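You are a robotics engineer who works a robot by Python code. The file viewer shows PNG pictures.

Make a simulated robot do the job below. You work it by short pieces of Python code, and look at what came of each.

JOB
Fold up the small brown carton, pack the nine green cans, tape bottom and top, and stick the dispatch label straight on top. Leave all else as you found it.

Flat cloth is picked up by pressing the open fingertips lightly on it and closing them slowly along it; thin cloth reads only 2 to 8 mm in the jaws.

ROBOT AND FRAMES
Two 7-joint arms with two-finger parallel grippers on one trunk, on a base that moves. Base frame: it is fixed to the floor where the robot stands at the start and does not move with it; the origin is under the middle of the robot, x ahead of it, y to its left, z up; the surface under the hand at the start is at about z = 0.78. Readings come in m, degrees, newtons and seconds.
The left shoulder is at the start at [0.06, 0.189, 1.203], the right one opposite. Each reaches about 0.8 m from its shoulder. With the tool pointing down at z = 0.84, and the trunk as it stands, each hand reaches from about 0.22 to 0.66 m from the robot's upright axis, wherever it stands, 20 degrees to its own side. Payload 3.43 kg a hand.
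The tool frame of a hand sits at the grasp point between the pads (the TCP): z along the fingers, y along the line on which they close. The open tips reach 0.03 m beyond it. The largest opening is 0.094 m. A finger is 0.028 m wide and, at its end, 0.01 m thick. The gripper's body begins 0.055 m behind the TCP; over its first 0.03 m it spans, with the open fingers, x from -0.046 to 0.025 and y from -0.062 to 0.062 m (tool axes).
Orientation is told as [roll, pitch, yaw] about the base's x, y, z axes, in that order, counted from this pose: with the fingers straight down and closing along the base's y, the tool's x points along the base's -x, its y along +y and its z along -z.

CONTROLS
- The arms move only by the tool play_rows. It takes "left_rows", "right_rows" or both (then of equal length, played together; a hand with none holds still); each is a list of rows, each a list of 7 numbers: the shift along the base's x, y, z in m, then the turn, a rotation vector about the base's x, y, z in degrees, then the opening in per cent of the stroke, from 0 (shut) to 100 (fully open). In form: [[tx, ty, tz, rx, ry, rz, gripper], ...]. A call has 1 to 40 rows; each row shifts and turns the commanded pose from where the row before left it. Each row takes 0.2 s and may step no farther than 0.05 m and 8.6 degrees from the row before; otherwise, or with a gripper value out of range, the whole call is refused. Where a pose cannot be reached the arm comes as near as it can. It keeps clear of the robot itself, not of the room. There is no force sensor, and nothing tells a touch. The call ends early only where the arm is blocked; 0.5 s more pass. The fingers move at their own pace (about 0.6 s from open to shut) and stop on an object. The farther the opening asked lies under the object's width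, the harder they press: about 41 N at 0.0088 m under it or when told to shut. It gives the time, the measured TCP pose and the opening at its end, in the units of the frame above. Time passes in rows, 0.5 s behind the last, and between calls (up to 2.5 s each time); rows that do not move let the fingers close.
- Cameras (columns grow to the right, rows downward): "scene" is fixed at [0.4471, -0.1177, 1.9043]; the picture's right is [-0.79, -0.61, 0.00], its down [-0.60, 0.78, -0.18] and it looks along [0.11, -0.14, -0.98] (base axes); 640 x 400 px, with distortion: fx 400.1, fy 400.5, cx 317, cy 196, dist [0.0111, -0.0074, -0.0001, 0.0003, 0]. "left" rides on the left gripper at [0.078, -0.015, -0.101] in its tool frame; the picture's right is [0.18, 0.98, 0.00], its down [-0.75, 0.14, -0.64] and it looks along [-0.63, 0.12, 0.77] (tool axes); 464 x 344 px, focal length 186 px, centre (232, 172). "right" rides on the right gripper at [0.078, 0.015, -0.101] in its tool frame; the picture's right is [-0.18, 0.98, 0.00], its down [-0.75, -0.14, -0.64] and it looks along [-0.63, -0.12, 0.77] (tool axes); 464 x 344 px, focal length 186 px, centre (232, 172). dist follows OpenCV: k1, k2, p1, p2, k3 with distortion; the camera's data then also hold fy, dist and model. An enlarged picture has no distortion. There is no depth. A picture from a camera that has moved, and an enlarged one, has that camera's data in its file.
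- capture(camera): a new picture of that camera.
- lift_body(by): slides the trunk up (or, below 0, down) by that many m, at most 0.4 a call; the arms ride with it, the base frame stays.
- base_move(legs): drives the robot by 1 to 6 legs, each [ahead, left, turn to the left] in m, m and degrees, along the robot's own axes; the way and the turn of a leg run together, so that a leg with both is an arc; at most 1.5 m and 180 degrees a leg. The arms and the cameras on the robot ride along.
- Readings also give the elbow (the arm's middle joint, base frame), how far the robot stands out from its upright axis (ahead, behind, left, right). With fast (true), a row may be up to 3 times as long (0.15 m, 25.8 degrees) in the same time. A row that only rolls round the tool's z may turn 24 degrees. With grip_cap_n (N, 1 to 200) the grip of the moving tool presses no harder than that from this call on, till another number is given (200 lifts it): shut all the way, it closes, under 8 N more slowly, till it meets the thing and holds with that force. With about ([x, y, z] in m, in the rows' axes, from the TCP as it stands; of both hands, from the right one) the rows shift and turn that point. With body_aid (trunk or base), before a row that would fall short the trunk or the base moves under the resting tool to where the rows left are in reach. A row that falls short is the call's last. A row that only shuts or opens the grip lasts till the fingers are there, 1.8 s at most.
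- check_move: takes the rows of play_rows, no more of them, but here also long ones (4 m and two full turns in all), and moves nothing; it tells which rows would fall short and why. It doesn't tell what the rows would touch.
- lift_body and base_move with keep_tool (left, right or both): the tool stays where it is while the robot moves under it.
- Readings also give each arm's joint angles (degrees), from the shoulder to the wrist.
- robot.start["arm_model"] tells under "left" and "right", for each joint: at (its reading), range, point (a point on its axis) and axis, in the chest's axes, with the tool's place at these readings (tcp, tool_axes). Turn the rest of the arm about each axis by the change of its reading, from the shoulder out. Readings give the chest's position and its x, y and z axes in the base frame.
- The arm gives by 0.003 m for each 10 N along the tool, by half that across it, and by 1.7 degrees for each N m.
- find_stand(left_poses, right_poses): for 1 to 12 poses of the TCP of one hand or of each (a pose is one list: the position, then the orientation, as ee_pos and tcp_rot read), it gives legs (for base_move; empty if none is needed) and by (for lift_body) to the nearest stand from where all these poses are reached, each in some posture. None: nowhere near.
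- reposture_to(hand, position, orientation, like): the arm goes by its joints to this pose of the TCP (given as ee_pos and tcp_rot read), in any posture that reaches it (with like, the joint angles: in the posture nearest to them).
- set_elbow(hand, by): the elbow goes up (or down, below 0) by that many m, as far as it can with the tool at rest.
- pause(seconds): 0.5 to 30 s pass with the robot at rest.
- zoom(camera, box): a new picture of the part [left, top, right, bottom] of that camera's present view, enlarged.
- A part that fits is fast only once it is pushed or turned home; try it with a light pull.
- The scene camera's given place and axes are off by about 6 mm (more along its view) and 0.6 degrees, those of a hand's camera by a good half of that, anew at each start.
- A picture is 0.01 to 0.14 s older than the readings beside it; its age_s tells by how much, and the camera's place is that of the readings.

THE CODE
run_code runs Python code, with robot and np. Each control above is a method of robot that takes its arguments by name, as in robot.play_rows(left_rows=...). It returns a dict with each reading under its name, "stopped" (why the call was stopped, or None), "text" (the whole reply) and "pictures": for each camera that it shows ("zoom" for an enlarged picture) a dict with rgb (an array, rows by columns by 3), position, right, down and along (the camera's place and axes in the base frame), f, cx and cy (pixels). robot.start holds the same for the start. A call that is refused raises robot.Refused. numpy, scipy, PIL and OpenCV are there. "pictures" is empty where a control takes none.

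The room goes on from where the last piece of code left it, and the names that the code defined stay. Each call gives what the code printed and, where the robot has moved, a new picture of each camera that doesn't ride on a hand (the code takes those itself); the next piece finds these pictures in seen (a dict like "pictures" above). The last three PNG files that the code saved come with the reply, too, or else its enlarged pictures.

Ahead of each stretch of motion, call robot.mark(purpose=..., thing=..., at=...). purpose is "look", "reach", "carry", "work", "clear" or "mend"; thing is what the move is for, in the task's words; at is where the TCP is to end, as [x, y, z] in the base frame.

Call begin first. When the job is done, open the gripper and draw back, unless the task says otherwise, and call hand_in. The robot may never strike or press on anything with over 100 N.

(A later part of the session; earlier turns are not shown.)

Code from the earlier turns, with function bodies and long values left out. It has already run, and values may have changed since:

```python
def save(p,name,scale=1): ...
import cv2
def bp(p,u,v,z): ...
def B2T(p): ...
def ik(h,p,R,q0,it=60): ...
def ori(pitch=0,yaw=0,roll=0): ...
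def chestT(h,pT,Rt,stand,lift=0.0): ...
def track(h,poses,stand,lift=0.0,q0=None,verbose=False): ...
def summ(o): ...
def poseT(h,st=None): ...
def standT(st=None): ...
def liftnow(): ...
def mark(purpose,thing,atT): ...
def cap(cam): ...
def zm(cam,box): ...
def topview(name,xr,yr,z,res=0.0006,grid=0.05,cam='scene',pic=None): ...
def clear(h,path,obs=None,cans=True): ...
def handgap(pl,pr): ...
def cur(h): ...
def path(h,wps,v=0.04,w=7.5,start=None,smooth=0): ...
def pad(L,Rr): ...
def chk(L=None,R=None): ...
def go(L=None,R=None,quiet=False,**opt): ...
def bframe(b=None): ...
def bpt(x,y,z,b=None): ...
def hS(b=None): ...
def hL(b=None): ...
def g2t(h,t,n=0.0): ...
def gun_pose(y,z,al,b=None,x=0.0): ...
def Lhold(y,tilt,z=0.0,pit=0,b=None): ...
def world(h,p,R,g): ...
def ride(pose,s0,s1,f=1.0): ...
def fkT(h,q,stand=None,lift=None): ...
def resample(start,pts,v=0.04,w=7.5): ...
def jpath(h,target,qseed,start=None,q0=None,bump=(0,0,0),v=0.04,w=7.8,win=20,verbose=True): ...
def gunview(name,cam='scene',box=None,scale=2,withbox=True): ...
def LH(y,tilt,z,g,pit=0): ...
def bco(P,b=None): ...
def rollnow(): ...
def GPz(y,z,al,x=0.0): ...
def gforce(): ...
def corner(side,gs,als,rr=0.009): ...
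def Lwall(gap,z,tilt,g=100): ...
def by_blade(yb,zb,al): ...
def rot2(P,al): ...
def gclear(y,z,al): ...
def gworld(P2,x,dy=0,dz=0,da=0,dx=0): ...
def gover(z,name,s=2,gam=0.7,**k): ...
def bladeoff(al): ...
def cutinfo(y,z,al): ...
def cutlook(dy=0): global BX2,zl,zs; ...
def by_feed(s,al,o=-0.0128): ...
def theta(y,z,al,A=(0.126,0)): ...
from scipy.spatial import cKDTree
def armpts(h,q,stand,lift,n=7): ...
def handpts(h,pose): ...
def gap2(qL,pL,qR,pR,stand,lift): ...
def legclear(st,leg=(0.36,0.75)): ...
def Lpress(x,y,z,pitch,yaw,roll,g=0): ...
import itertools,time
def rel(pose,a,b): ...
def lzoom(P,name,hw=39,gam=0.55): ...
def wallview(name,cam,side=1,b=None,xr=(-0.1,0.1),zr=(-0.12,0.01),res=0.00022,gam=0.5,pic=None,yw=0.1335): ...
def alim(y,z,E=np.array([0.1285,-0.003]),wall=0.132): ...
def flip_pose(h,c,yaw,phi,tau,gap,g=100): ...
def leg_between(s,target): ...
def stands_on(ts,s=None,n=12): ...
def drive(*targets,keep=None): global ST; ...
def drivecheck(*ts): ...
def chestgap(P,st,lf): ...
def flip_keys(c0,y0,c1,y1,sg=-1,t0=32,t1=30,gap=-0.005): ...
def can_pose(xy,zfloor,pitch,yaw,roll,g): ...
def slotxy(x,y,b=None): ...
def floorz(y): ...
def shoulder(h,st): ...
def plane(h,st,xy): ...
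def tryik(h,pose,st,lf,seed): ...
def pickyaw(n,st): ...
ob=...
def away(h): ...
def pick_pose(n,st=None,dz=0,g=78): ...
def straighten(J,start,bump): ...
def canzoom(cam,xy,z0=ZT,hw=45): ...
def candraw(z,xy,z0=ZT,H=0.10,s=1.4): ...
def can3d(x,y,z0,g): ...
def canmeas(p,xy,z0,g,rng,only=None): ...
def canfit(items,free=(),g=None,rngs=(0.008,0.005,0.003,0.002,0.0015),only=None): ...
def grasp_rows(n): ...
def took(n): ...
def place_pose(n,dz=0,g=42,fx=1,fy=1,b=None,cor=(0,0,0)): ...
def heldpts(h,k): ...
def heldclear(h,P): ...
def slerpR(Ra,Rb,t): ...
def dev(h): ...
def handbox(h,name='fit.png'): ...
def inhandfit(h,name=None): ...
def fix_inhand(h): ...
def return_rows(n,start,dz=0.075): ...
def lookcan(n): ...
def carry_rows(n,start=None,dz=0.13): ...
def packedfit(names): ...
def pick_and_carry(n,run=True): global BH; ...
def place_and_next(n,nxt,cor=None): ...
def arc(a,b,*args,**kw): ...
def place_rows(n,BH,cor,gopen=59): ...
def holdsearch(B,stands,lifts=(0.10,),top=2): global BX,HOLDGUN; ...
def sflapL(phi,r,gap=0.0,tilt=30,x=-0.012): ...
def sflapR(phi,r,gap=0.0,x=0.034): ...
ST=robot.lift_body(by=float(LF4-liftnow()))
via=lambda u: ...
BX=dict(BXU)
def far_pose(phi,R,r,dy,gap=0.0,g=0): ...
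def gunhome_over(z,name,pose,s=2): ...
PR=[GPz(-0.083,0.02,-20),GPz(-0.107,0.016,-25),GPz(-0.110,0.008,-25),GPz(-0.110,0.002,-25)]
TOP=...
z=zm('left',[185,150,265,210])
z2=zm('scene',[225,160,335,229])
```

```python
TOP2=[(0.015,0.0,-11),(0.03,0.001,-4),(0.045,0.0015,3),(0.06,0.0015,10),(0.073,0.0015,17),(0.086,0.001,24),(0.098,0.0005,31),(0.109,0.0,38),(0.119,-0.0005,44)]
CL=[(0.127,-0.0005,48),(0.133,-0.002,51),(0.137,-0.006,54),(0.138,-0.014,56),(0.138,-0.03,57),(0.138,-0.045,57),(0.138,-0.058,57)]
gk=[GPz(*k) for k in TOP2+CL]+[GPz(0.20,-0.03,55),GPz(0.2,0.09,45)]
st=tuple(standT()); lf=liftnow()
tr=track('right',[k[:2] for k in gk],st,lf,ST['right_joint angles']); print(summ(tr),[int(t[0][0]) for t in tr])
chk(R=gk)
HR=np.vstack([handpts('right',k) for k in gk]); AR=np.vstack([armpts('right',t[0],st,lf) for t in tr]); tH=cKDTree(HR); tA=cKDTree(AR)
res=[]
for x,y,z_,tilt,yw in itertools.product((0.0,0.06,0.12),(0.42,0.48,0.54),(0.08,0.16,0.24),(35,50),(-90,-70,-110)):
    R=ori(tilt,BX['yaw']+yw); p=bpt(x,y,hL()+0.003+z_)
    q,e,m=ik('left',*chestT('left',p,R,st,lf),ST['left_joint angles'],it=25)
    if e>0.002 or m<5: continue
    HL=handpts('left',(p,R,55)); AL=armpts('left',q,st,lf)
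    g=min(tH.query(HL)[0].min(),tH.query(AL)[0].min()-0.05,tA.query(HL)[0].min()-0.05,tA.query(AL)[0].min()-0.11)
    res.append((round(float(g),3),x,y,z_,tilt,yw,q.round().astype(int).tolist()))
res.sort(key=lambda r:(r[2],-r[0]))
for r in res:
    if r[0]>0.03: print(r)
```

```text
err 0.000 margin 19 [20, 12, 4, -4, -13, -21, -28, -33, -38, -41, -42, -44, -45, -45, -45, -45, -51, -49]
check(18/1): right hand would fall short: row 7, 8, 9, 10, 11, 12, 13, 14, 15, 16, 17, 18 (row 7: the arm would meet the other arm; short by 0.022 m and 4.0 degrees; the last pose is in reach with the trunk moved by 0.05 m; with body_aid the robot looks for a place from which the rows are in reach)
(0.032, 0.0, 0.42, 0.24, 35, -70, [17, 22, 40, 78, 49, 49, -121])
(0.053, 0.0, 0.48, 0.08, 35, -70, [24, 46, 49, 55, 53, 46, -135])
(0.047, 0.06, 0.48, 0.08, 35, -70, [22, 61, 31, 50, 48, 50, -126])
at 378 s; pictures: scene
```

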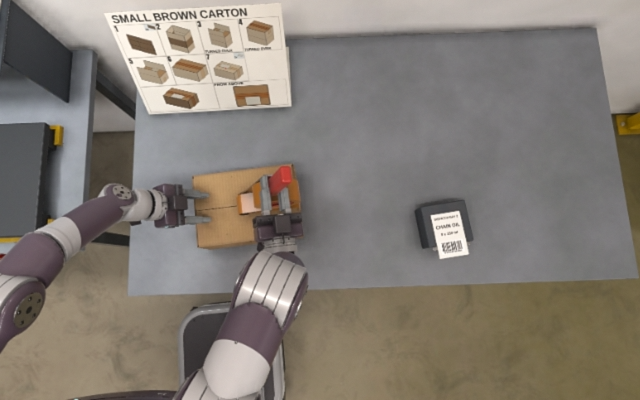

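```python
gk=[GPz(*k) for k in TOP2+CL]+[GPz(0.165,-0.04,54),GPz(0.18,0.02,46),GPz(0.18,0.08,38)]
tr=track('right',[k[:2] for k in gk],st,lf,ST['right_joint angles'])
HR=np.vstack([handpts('right',k) for k in gk]); AR=np.vstack([armpts('right',t[0],st,lf) for t in tr]); tH=cKDTree(HR); tA=cKDTree(AR)
res=[]
for x,y,z_,tilt,yw in itertools.product((0.0,0.06,0.10),(0.44,0.48,0.52),(0.10,0.15,0.22),(20,30),(-90,-70,-50)):
    R=ori(tilt,BX['yaw']+yw); p=bpt(x,y,hL()+0.003+z_)
    q,e,m=ik('left',*chestT('left',p,R,st,lf),ST['left_joint angles'],it=25)
    if e>0.002 or m<4: continue
    HL=handpts('left',(p,R,55)); AL=armpts('left',q,st,lf)
    g=min(tH.query(HL)[0].min(),tH.query(AL)[0].min()-0.05,tA.query(HL)[0].min()-0.05,tA.query(AL)[0].min()-0.11)
    res.append((round(float(g),3),x,y,z_,tilt,yw,q.round().astype(int).tolist()))
res.sort(key=lambda r:(r[2],-r[0]))
for r in res:
    if r[0]>0.045: print(r)
topview('top1.png',(0.2,1.1),(0.6,1.3),0.85,res=0.0012,grid=0.1)
```

```text
(0.06, 0.1, 0.44, 0.22, 20, -50, [10, 46, 17, 66, 25, 43, -75])
(0.06, 0.1, 0.44, 0.22, 30, -50, [13, 40, 26, 65, 42, 41, -92])
(0.058, 0.1, 0.44, 0.15, 20, -70, [11, 59, 15, 57, 27, 48, -97])
(0.058, 0.1, 0.44, 0.15, 30, -70, [14, 58, 20, 55, 40, 51, -109])
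(0.055, 0.0, 0.44, 0.1, 30, -90, [17, 48, 37, 61, 39, 50, -135])
(0.052, 0.1, 0.44, 0.15, 30, -50, [13, 47, 32, 59, 47, 37, -99])
(0.05, 0.1, 0.44, 0.15, 20, -50, [10, 53, 20, 62, 29, 37, -80])
(0.049, 0.0, 0.44, 0.22, 20, -90, [13, 32, 27, 77, 26, 51, -119])
(0.048, 0.1, 0.44, 0.1, 30, -70, [14, 65, 20, 50, 41, 49, -112])
(0.047, 0.0, 0.44, 0.1, 30, -70, [17, 39, 50, 62, 51, 39, -129])
(0.046, 0.0, 0.44, 0.1, 20, -90, [13, 45, 37, 64, 30, 41, -126])
(0.046, 0.06, 0.44, 0.1, 20, -90, [12, 61, 20, 56, 26, 49, -118])
(0.09, 0.1, 0.48, 0.22, 30, -50, [18, 43, 24, 63, 41, 44, -94])
(0.087, 0.1, 0.48, 0.22, 20, -50, [14, 47, 16, 64, 25, 46, -79])
(0.083, 0.1, 0.48, 0.15, 30, -50, [18, 49, 31, 56, 45, 40, -100])
(0.082, 0.0, 0.48, 0.1, 20, -90, [18, 47, 35, 63, 28, 44, -128])
(0.081, 0.1, 0.48, 0.15, 20, -50, [14, 54, 19, 60, 28, 40, -83])
(0.079, 0.0, 0.48, 0.1, 30, -70, [22, 41, 47, 60, 47, 43, -129])
(0.076, 0.06, 0.48, 0.1, 30, -70, [20, 57, 30, 54, 43, 47, -120])
(0.075, 0.0, 0.48, 0.1, 20, -70, [18, 41, 42, 66, 36, 35, -117])
(0.075, 0.06, 0.48, 0.22, 20, -70, [16, 43, 19, 68, 26, 51, -101])
(0.075, 0.1, 0.48, 0.1, 20, -70, [15, 68, 13, 51, 27, 49, -101])
(0.073, 0.0, 0.48, 0.22, 20, -70, [18, 29, 30, 79, 29, 44, -108])
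(0.073, 0.0, 0.48, 0.22, 30, -70, [22, 28, 35, 76, 41, 49, -120])
(0.072, 0.0, 0.48, 0.15, 20, -90, [18, 41, 32, 69, 27, 47, -126])
(0.072, 0.06, 0.48, 0.22, 20, -50, [15, 37, 23, 73, 28, 40, -84])
(0.072, 0.06, 0.48, 0.22, 30, -50, [19, 33, 32, 71, 45, 41, -101])
(0.07, 0.1, 0.48, 0.1, 30, -50, [18, 57, 31, 52, 48, 38, -104])
(0.068, 0.1, 0.48, 0.1, 20, -50, [14, 61, 20, 56, 30, 37, -86])
(0.067, 0.0, 0.48, 0.1, 30, -50, [22, 32, 58, 62, 62, 32, -125])
(0.067, 0.0, 0.48, 0.22, 20, -50, [17, 25, 32, 85, 33, 34, -93])
(0.067, 0.0, 0.48, 0.22, 30, -50, [22, 19, 44, 80, 50, 37, -111])
(0.066, 0.06, 0.48, 0.1, 20, -70, [16, 56, 26, 58, 30, 42, -107])
(0.064, 0.06, 0.48, 0.15, 20, -70, [16, 50, 24, 63, 29, 45, -105])
(0.062, 0.0, 0.48, 0.15, 20, -70, [18, 35, 38, 72, 33, 38, -113])
(0.06, 0.06, 0.48, 0.15, 30, -70, [20, 50, 28, 60, 41, 50, -117])
(0.059, 0.06, 0.48, 0.15, 30, -50, [19, 40, 39, 63, 50, 37, -108])
(0.058, 0.06, 0.48, 0.1, 30, -50, [19, 47, 41, 58, 54, 34, -113])
(0.058, 0.06, 0.48, 0.15, 20, -50, [15, 44, 30, 67, 32, 35, -89])
(0.057, 0.0, 0.48, 0.1, 20, -50, [17, 38, 43, 73, 46, 25, -107])
(0.057, 0.0, 0.48, 0.15, 30, -70, [22, 35, 44, 67, 45, 45, -126])
(0.053, 0.0, 0.48, 0.15, 20, -50, [17, 31, 39, 79, 41, 28, -101])
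(0.05, 0.0, 0.48, 0.15, 30, -50, [22, 26, 51, 72, 58, 33, -120])
(0.05, 0.06, 0.48, 0.1, 20, -50, [15, 51, 31, 63, 36, 32, -94])
(0.124, 0.1, 0.52, 0.22, 30, -50, [22, 46, 21, 61, 39, 48, -96])
(0.119, 0.0, 0.52, 0.1, 20, -90, [23, 50, 32, 61, 26, 47, -130])
(0.119, 0.1, 0.52, 0.22, 20, -50, [19, 50, 14, 62, 25, 49, -82])
(0.114, 0.0, 0.52, 0.1, 30, -70, [27, 45, 43, 58, 44, 46, -130])
(0.113, 0.0, 0.52, 0.1, 20, -70, [23, 44, 40, 63, 33, 39, -118])
(0.113, 0.06, 0.52, 0.1, 30, -70, [24, 61, 25, 53, 40, 51, -121])
(0.113, 0.1, 0.52, 0.15, 20, -50, [19, 57, 17, 58, 27, 43, -86])
(0.113, 0.1, 0.52, 0.15, 30, -50, [22, 54, 25, 56, 43, 43, -102])
(0.11, 0.0, 0.52, 0.15, 20, -90, [23, 44, 29, 67, 25, 50, -128])
(0.106, 0.0, 0.52, 0.22, 20, -70, [23, 32, 29, 76, 28, 47, -111])
(0.106, 0.06, 0.52, 0.1, 20, -70, [21, 59, 23, 56, 29, 45, -110])
(0.106, 0.06, 0.52, 0.22, 20, -50, [20, 40, 22, 70, 27, 44, -87])
(0.106, 0.06, 0.52, 0.22, 30, -50, [24, 36, 30, 68, 43, 44, -103])
(0.105, 0.1, 0.52, 0.1, 30, -50, [22, 61, 26, 51, 45, 41, -105])
(0.103, 0.0, 0.52, 0.1, 30, -50, [27, 37, 51, 63, 58, 35, -125])
(0.101, 0.06, 0.52, 0.15, 20, -70, [21, 53, 21, 61, 27, 48, -107])
(0.101, 0.1, 0.52, 0.1, 20, -50, [19, 64, 18, 54, 29, 40, -88])
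(0.1, 0.0, 0.52, 0.22, 20, -50, [23, 27, 31, 82, 32, 38, -96])
(0.099, 0.0, 0.52, 0.15, 20, -70, [23, 38, 35, 70, 31, 41, -116])
(0.099, 0.0, 0.52, 0.22, 30, -50, [27, 23, 40, 78, 48, 41, -112])
(0.097, 0.06, 0.52, 0.1, 30, -50, [24, 50, 38, 55, 50, 38, -113])
(0.096, 0.06, 0.52, 0.15, 30, -50, [24, 43, 37, 60, 47, 40, -109])
(0.095, 0.0, 0.52, 0.15, 30, -70, [27, 39, 39, 66, 42, 48, -127])
(0.095, 0.06, 0.52, 0.15, 20, -50, [20, 47, 26, 66, 31, 38, -92])
(0.093, 0.0, 0.52, 0.1, 20, -50, [23, 40, 41, 70, 42, 29, -108])
(0.092, 0.0, 0.52, 0.15, 20, -50, [23, 33, 38, 75, 38, 32, -103])
(0.09, 0.06, 0.52, 0.1, 20, -50, [20, 53, 29, 60, 34, 35, -95])
(0.088, 0.0, 0.52, 0.15, 30, -50, [27, 30, 48, 69, 54, 37, -120])
at 378 s; pictures: top1.png
```

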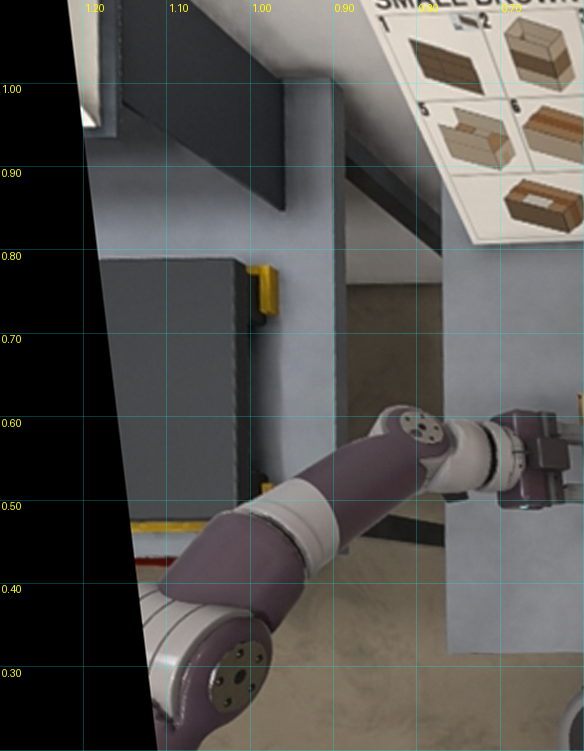

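```python
LP=(bpt(0.07,0.48,hL()+0.003+0.14),ori(25,BX['yaw']-70),55)
a=cur('left')
PL=path('left',[(a[0]+bframe()[2]*0.008+[0,0,0.025],a[1],55,1),LP],v=0.045)
PR=[cur('right')]+[GPz(*k) for k in TOP2[:4]]
PLp,PRp=pad(PL,PR)
print(len(PL),handgap(PLp,PRp)); chk(PL,PR)
PR=[cur('right')]*2+[GPz(*k) for k in TOP2[:6]]
PLp,PRp=pad(PL,PR); print(handgap(PLp,PRp)); chk(PL,PR)
mark('work','tape on the top seam',PR[-1][0])
go(PL,PR); gforce()
z2=zm('scene',[185,150,315,231]); save(z2,'s1.png',2)
save(cap('left'),'l1.png',2)
```

```text
10 (0.0916, 0)
check(10/1): every row is in reach
(0.0916, 0)
check(10/1): every row is in reach
t 380.9 stopped None stand [0.0095 0.6362 3.8   ] lift 0.097
L [0.5589 0.9407 1.0414] dev mm [-1.   4.1  1.7] deg [ 0.1 -0.2 -0.1] w 0.0517 q [  18   48   34   52   34   49 -110]
R [0.5178 0.5852 1.0891] dev mm [1.7 4.5 4.2] deg [-1.3 -0.3  0. ] w 0.026 q [ -22   52   39  102   21 -103  -20]
roller [0.0028 0.0862 0.0063] defl mm [2.8 0.2 5.3] turn [-1.3  -0.17  0.04] w 0.026
at 381 s; pictures: scene, s1.png, l1.png
```

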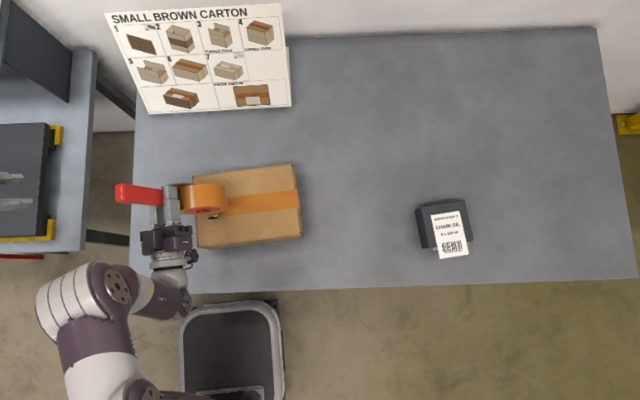

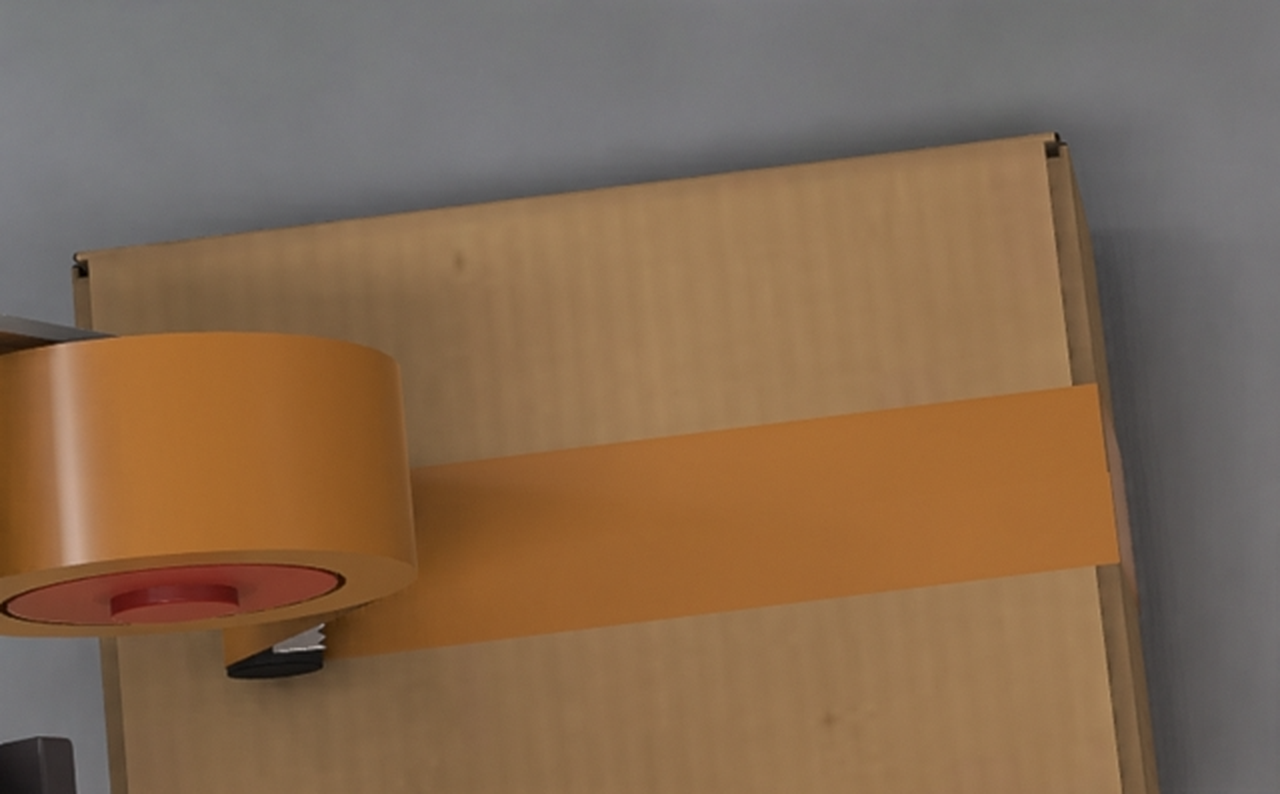

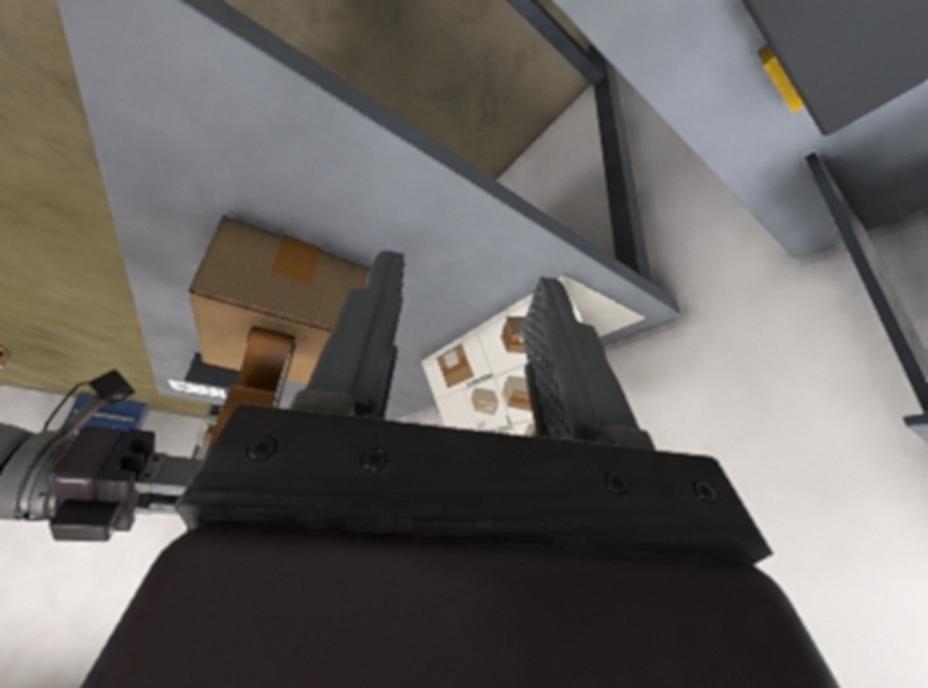

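```python
print('roller',np.round(bco(B2T(bp(z2,275/2,666/2,hL()+0.003+0.0065))),4), rollnow())
for uv in [(76,254),(1058,133),(92,300),(1072,386),(1097,384),(1119,563),(412,467),(345,657)]:
    print(uv,np.round(bco(B2T(bp(z2,uv[0]/2,uv[1]/2,hL()+0.003-0.004))),4))
z=zm('left',[100,140,170,192]); save(z,'l0.png',2)
```

```text
roller [-0.0242  0.0856  0.0065] [0.0018 0.082  0.0063]
(76, 254) [ 0.0936  0.1318 -0.004 ]
(1058, 133) [ 0.0939 -0.13   -0.004 ]
(92, 300) [ 0.0807  0.1285 -0.004 ]
(1072, 386) [ 0.0252 -0.1258 -0.004 ]
(1097, 384) [ 0.025  -0.1324 -0.004 ]
(1119, 563) [-0.0231 -0.1326 -0.004 ]
(412, 467) [ 0.0254  0.0484 -0.004 ]
(345, 657) [-0.0224  0.07   -0.004 ]
at 381 s; pictures: l0.png
```

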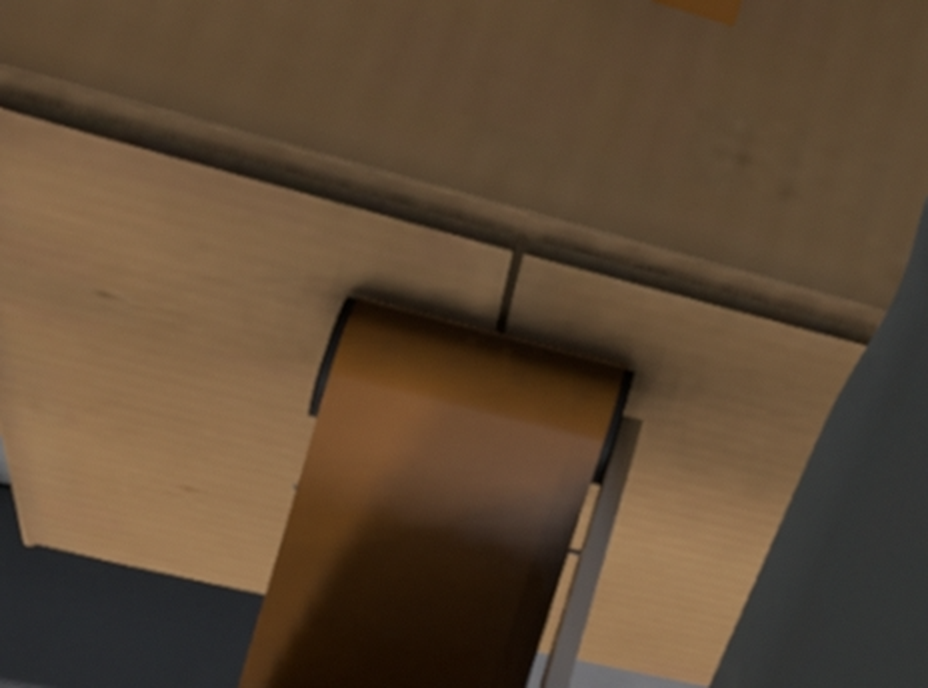

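```python
zw0=wallview('w0.png','left',1)
T3_=[(0.098,0.0,31),(0.109,-0.001,38),(0.119,-0.0015,44),(0.128,-0.0015,48),(0.133,-0.003,51),(0.138,-0.007,54),(0.1385,-0.016,56)]
PR=[GPz(*k) for k in T3_]
chk(R=PR+[GPz(0.1385,-0.035,57),GPz(0.1385,-0.058,57)])
mark('work','tape on the top seam',PR[-1][0])
go(R=PR); gforce()
z2=zm('scene',[185,150,315,231]); save(z2,'s1.png',2)
wallview('w1.png','left',1)
```

```text
check(9/1): every row is in reach
t 382.7 stopped None stand [0.0095 0.6362 3.8   ] lift 0.099
L [0.5591 0.9412 1.0411] dev mm [-0.9  4.7  1.4] deg [ 0.1 -0.2 -0.1] w 0.0517 q [  18   48   33   53   34   49 -110]
R [0.5031 0.7276 1.0181] dev mm [1.2 4.9 3.8] deg [-2.8 -0.5 -0.2] w 0.0282 q [-46  71  29  81  44 -91 -58]
roller [ 0.0018  0.137  -0.0052] defl mm [ 1.8 -1.5 10.8] turn [-2.8  -0.25 -0.16] w 0.0282
at 383 s; pictures: scene, w0.png, s1.png, w1.png
```

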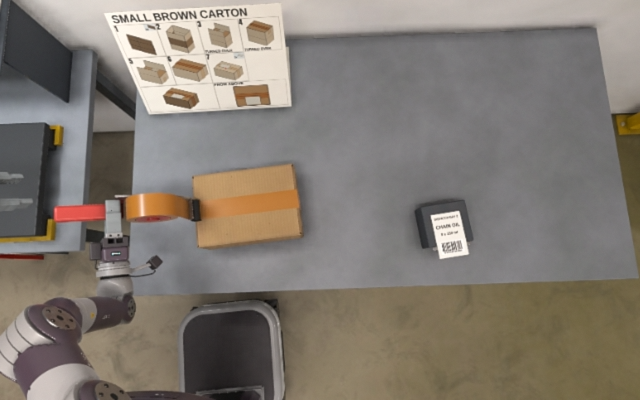

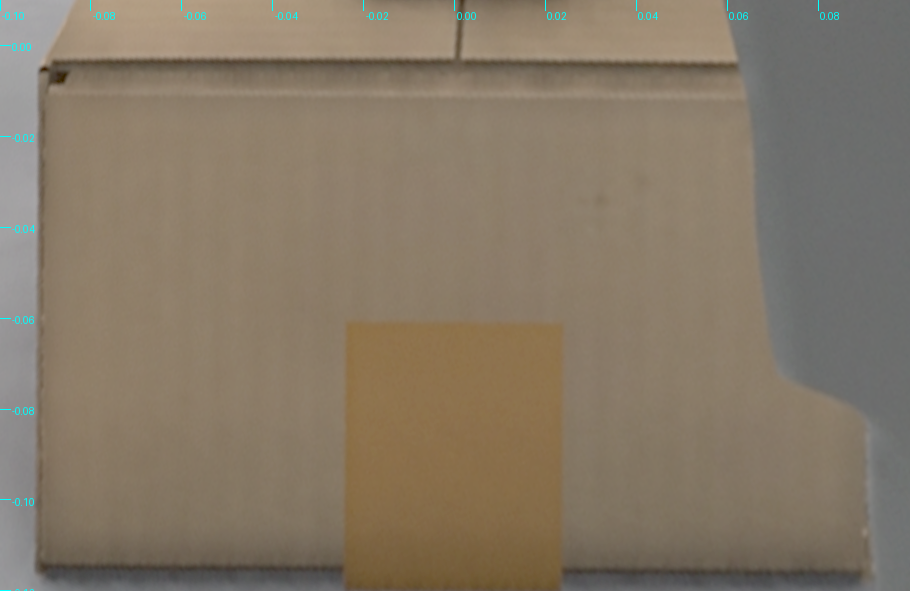

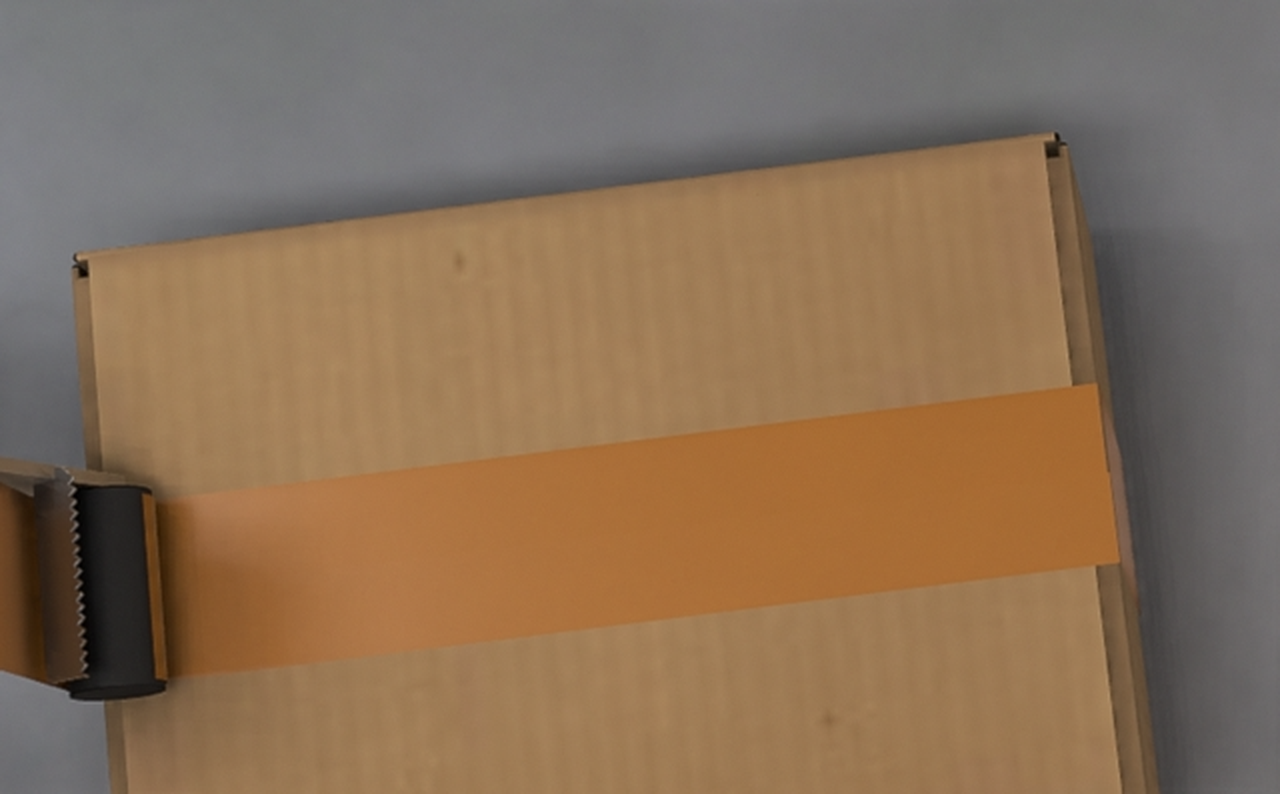

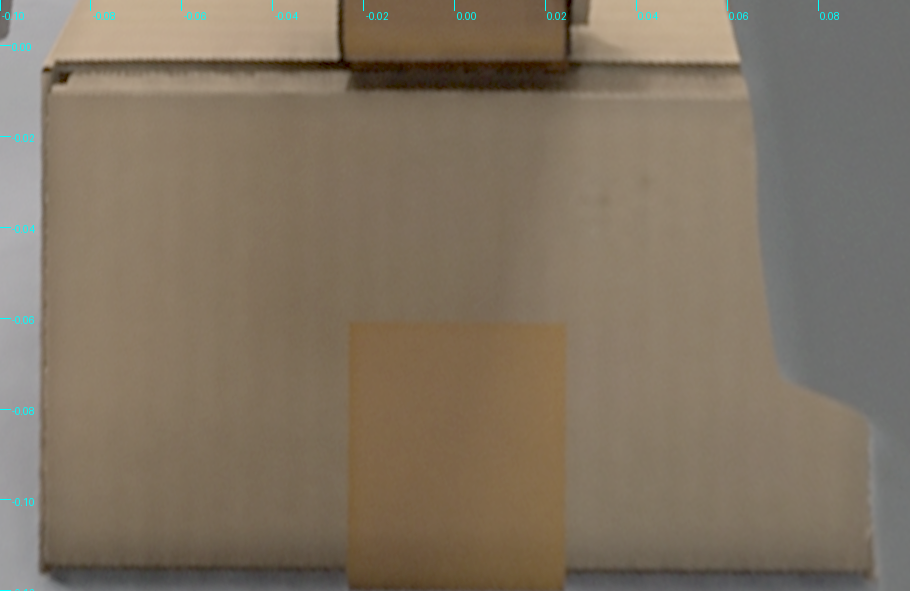

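```python
PR=[GPz(0.141,-0.007,56),GPz(0.145,-0.007,56),GPz(0.146,-0.012,56),GPz(0.143,-0.018,56)]
go(R=PR); gforce()
z2=zm('scene',[185,150,315,231]); save(z2,'s1.png',2)
wallview('w1.png','left',1)
save(cap('right'),'r1.png',2)
```

```text
t 384.5 stopped None stand [0.0095 0.6362 3.8   ] lift 0.098
L [0.5602 0.9405 1.0419] dev mm [0.2 3.9 2.2] deg [ 0.1 -0.2 -0.1] w 0.0517 q [  18   48   34   53   34   49 -110]
R [0.5018 0.7291 1.0127] dev mm [0.3 1.9 0.4] deg [ 0.3  0.1 -0. ] w 0.0264 q [-47  72  29  80  45 -90 -55]
roller [ 0.0002  0.1455 -0.0183] defl mm [ 0.2  2.5 -0.3] turn [ 0.3   0.08 -0.04] w 0.0264
at 385 s; pictures: scene, s1.png, w1.png, r1.png
```

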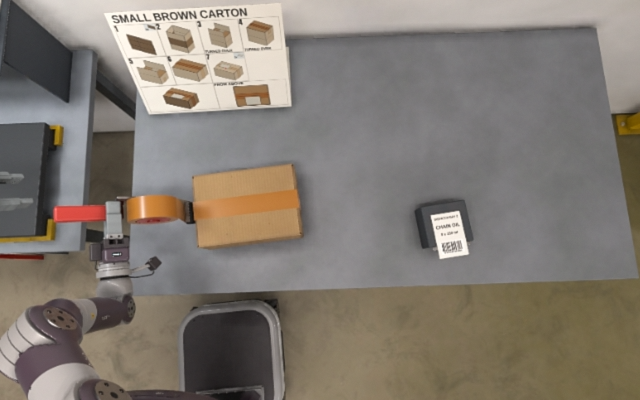

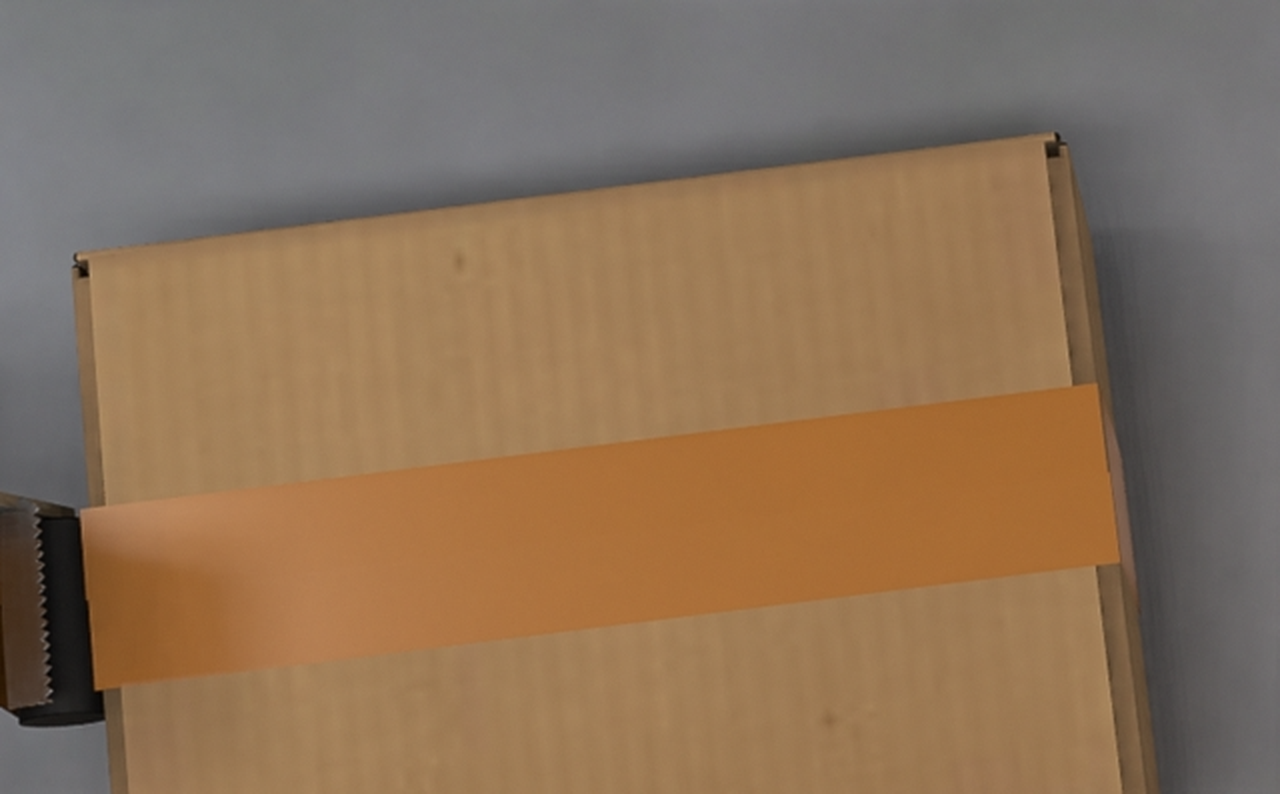

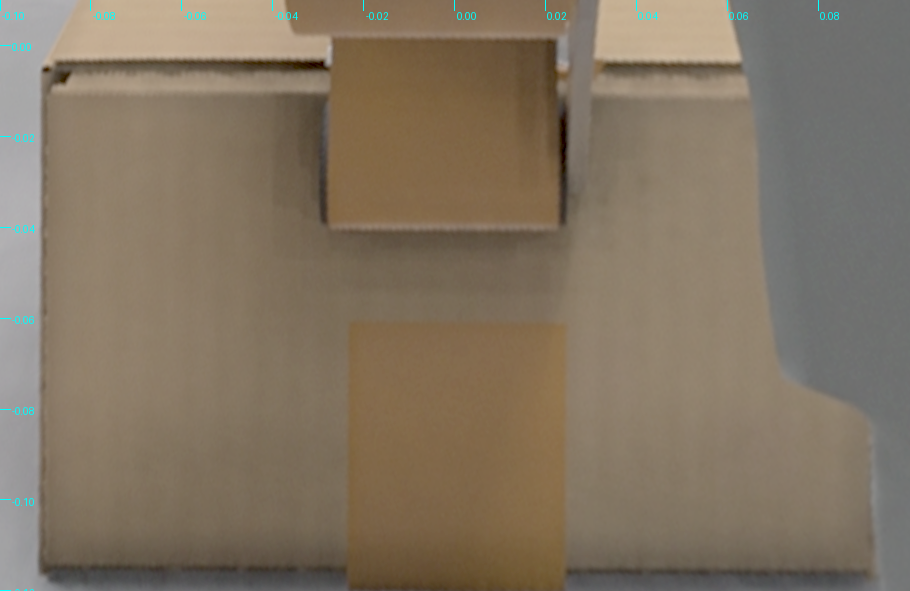

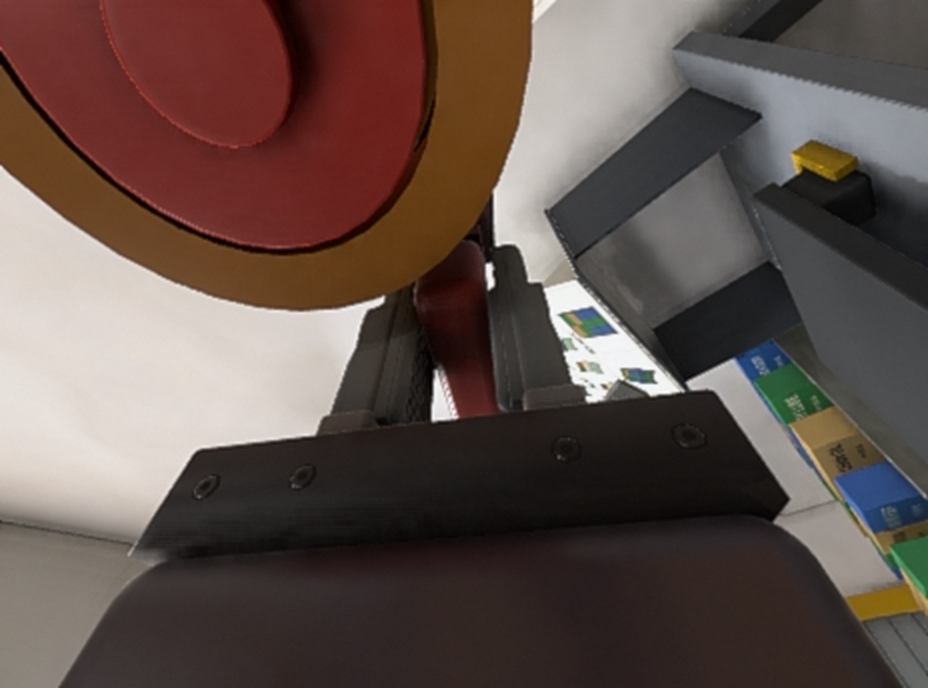

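```python
def boxpos():
    z2=zm('scene',[270,155,310,180]); save(z2,'s0.png',1); return z2
zq0=boxpos()
go(R=[GPz(0.136,-0.019,56)]); gforce()
zq1=boxpos()
def shift(za,zb):
    a=cv2.cvtColor(za['rgb'],cv2.COLOR_RGB2GRAY).astype(np.float32); b=cv2.cvtColor(zb['rgb'],cv2.COLOR_RGB2GRAY).astype(np.float32)
    H,W=a.shape; t=a[int(H*0.2):int(H*0.62),int(W*0.42):int(W*0.72)]; r=cv2.matchTemplate(b,t,cv2.TM_CCOEFF_NORMED); v,u=np.unravel_index(r.argmax(),r.shape)
    p0=bco(B2T(bp(za,int(W*0.42),int(H*0.2),0.896))); p1=bco(B2T(bp(zb,u,v,0.896))); return np.round((p1-p0)*1000,1),r.max()
print('box shift mm',shift(zq0,zq1))
wallview('w1.png','left',1)
```

```text
t 385.2 stopped None stand [0.0094 0.6363 3.8   ] lift 0.096
L [0.5602 0.9411 1.0414] dev mm [0.2 4.6 1.7] deg [ 0.1 -0.2 -0. ] w 0.0517 q [  18   48   34   53   34   49 -110]
R [0.5019 0.7243 1.0109] dev mm [-0.3  4.1 -0.4] deg [ 1.5 -0.   0.2] w 0.0264 q [-46  72  30  80  44 -91 -54]
roller [ 0.001   0.1436 -0.0229] defl mm [ 1.   7.6 -3.9] turn [ 1.5  -0.16  0.19] w 0.0264
box shift mm (array([0., 0., 0.]), np.float32(0.9971853))
at 385 s; pictures: scene, s0.png, w1.png
```

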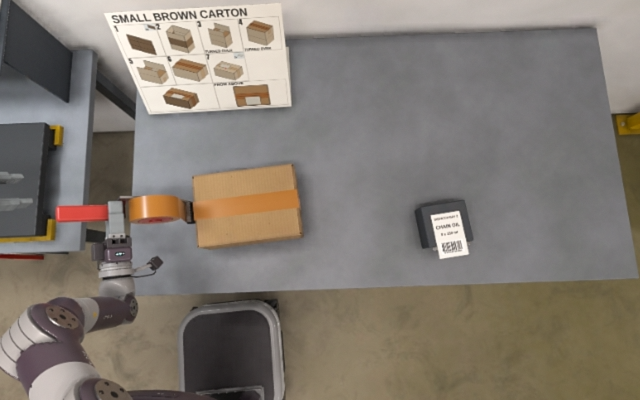

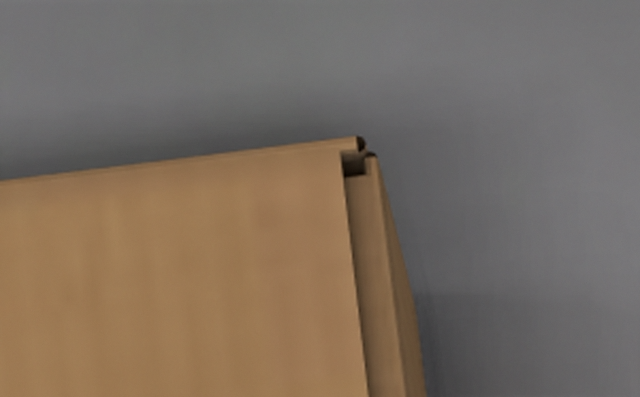

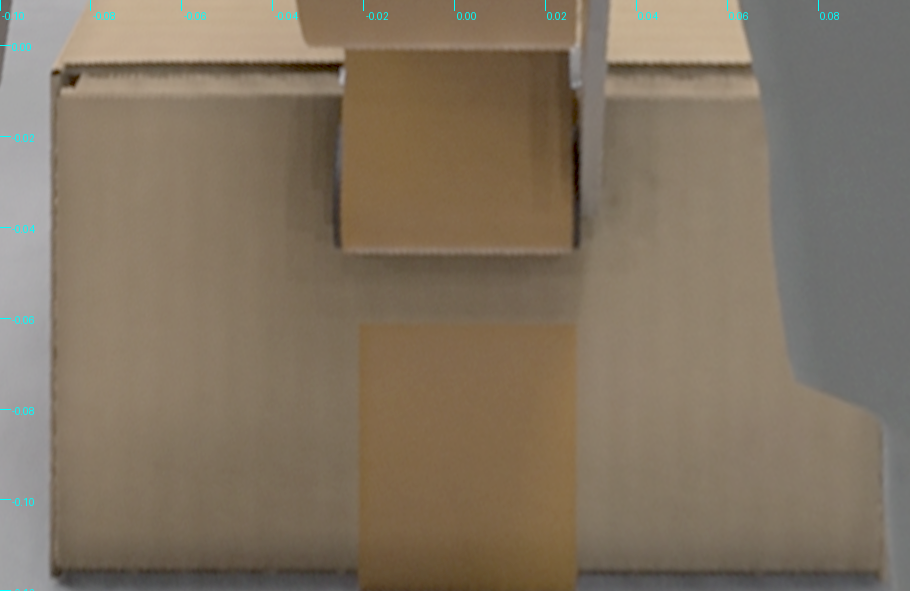

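```python
PR=[GPz(0.136,z_,56) for z_ in (-0.010,-0.020,-0.030,-0.041,-0.050)]
mark('work','tape on the top seam',PR[-1][0])
go(R=PR); gforce()
print('box shift mm',shift(zq0,boxpos()))
wallview('w1.png','left',1)
z2=zm('scene',[165,185,235,229]); save(z2,'s1.png',2)
```

```text
t 386.6 stopped None stand [0.0095 0.6362 3.8   ] lift 0.096
L [0.5602 0.9405 1.0415] dev mm [0.2 3.9 1.8] deg [ 0.1 -0.2 -0.1] w 0.0517 q [  18   48   34   53   34   49 -110]
R [0.502  0.7262 0.9819] dev mm [-0.2  5.9  1.6] deg [ 0.8 -0.2  0.1] w 0.0264 q [-46  78  28  74  44 -91 -54]
roller [ 0.0013  0.1438 -0.0503] defl mm [ 1.3  7.8 -0.3] turn [ 0.8  -0.25  0.13] w 0.0264
box shift mm (array([ 0.2, -1.4,  0. ]), np.float32(0.9937677))
at 387 s; pictures: scene, s0.png, w1.png, s1.png
```

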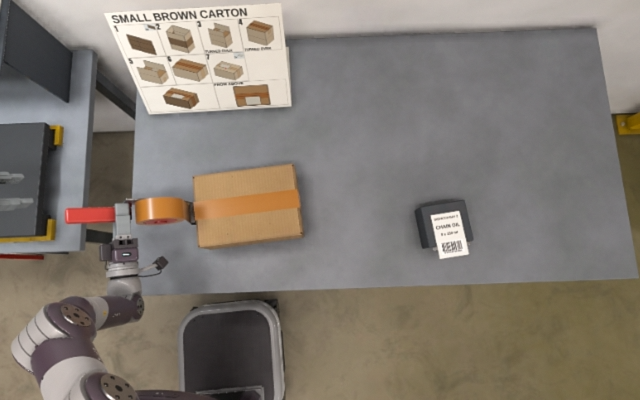

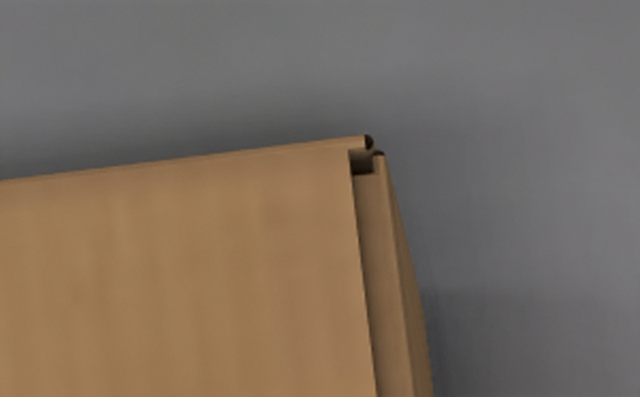

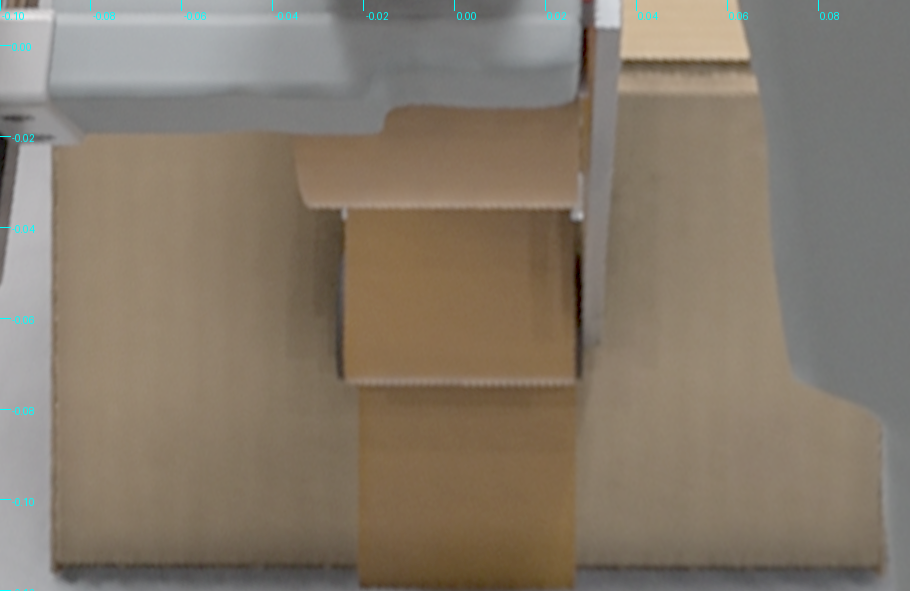

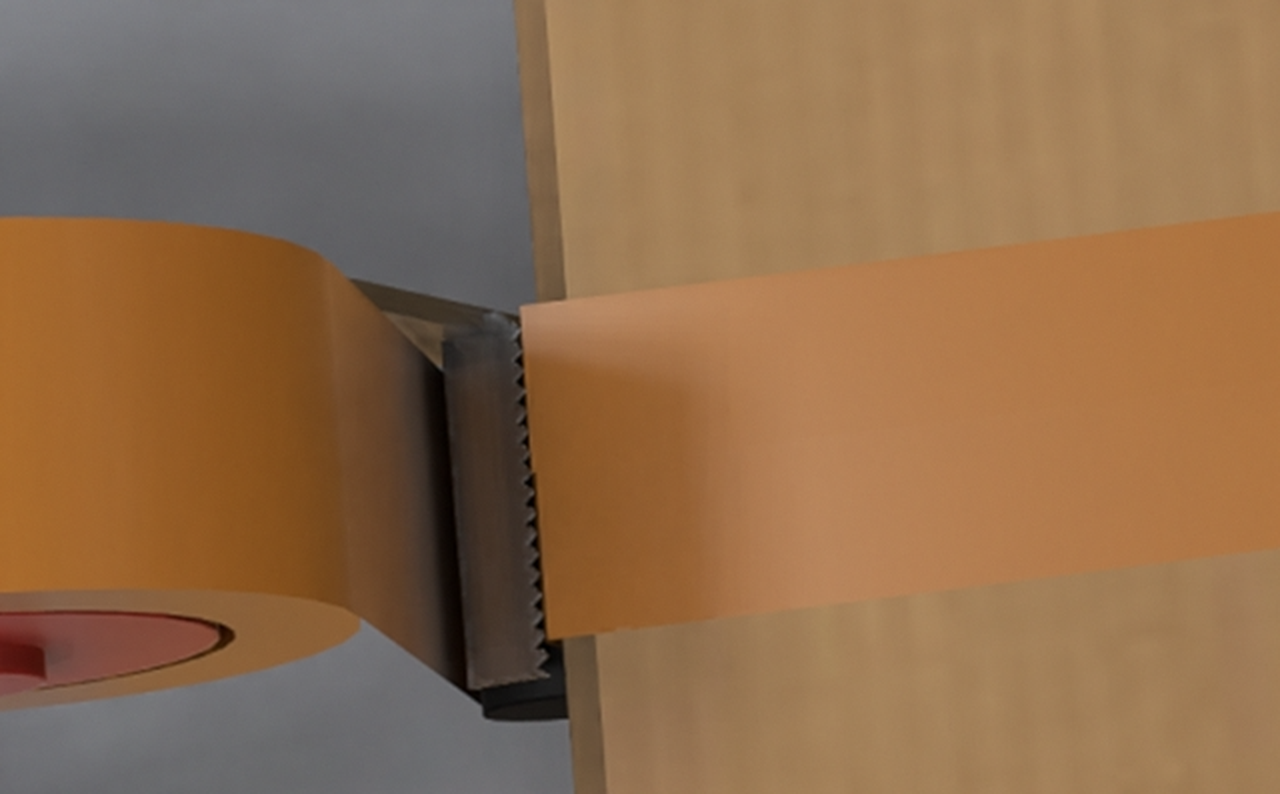

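```python
go(R=[GPz(0.1325,-0.051,56)]); gforce()
print('box shift mm',shift(zq0,boxpos()))
PR=[GPz(0.15,-0.047,56),GPz(0.172,-0.025,53),GPz(0.18,0.0,50)]
mark('work','tape on the top seam',PR[-1][0])
go(R=PR); gforce()
wallview('w1.png','left',1)
z2=zm('scene',[155,180,235,230]); save(z2,'s1.png',2)
z=zm('left',[105,105,185,185]); save(z,'l0.png',2)
```

```text
t 387.1 stopped None stand [0.0095 0.6362 3.8   ] lift 0.097
L [0.5603 0.9403 1.0414] dev mm [0.3 3.7 1.7] deg [ 0.1 -0.2 -0. ] w 0.0517 q [  18   48   34   53   34   49 -110]
R [0.5038 0.72   0.9805] dev mm [1.2 3.2 1.2] deg [ 1.2 -0.   0.2] w 0.0264 q [-45  78  29  74  43 -91 -54]
roller [ 0.0024  0.1383 -0.0526] defl mm [ 2.4  5.8 -1.6] turn [ 1.2  -0.16  0.19] w 0.0264
box shift mm (array([ 0.4, -5.3,  0. ]), np.float32(0.992747))
t 388.2 stopped None stand [0.0095 0.6362 3.8   ] lift 0.097
L [0.5591 0.9395 1.0413] dev mm [-0.9  2.9  1.6] deg [ 0.1 -0.2 -0.1] w 0.0517 q [  18   48   34   53   34   49 -110]
R [0.4987 0.7526 1.0446] dev mm [-0.6  2.9  0.5] deg [-0.2 -0.  -0.1] w 0.0264 q [-50  66  29  81  48 -88 -52]
roller [-0.0005  0.1825  0.001 ] defl mm [-0.5  2.5  1. ] turn [-0.2  0.  -0.1] w 0.0264
at 388 s; pictures: scene, w1.png, s1.png, l0.png
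```

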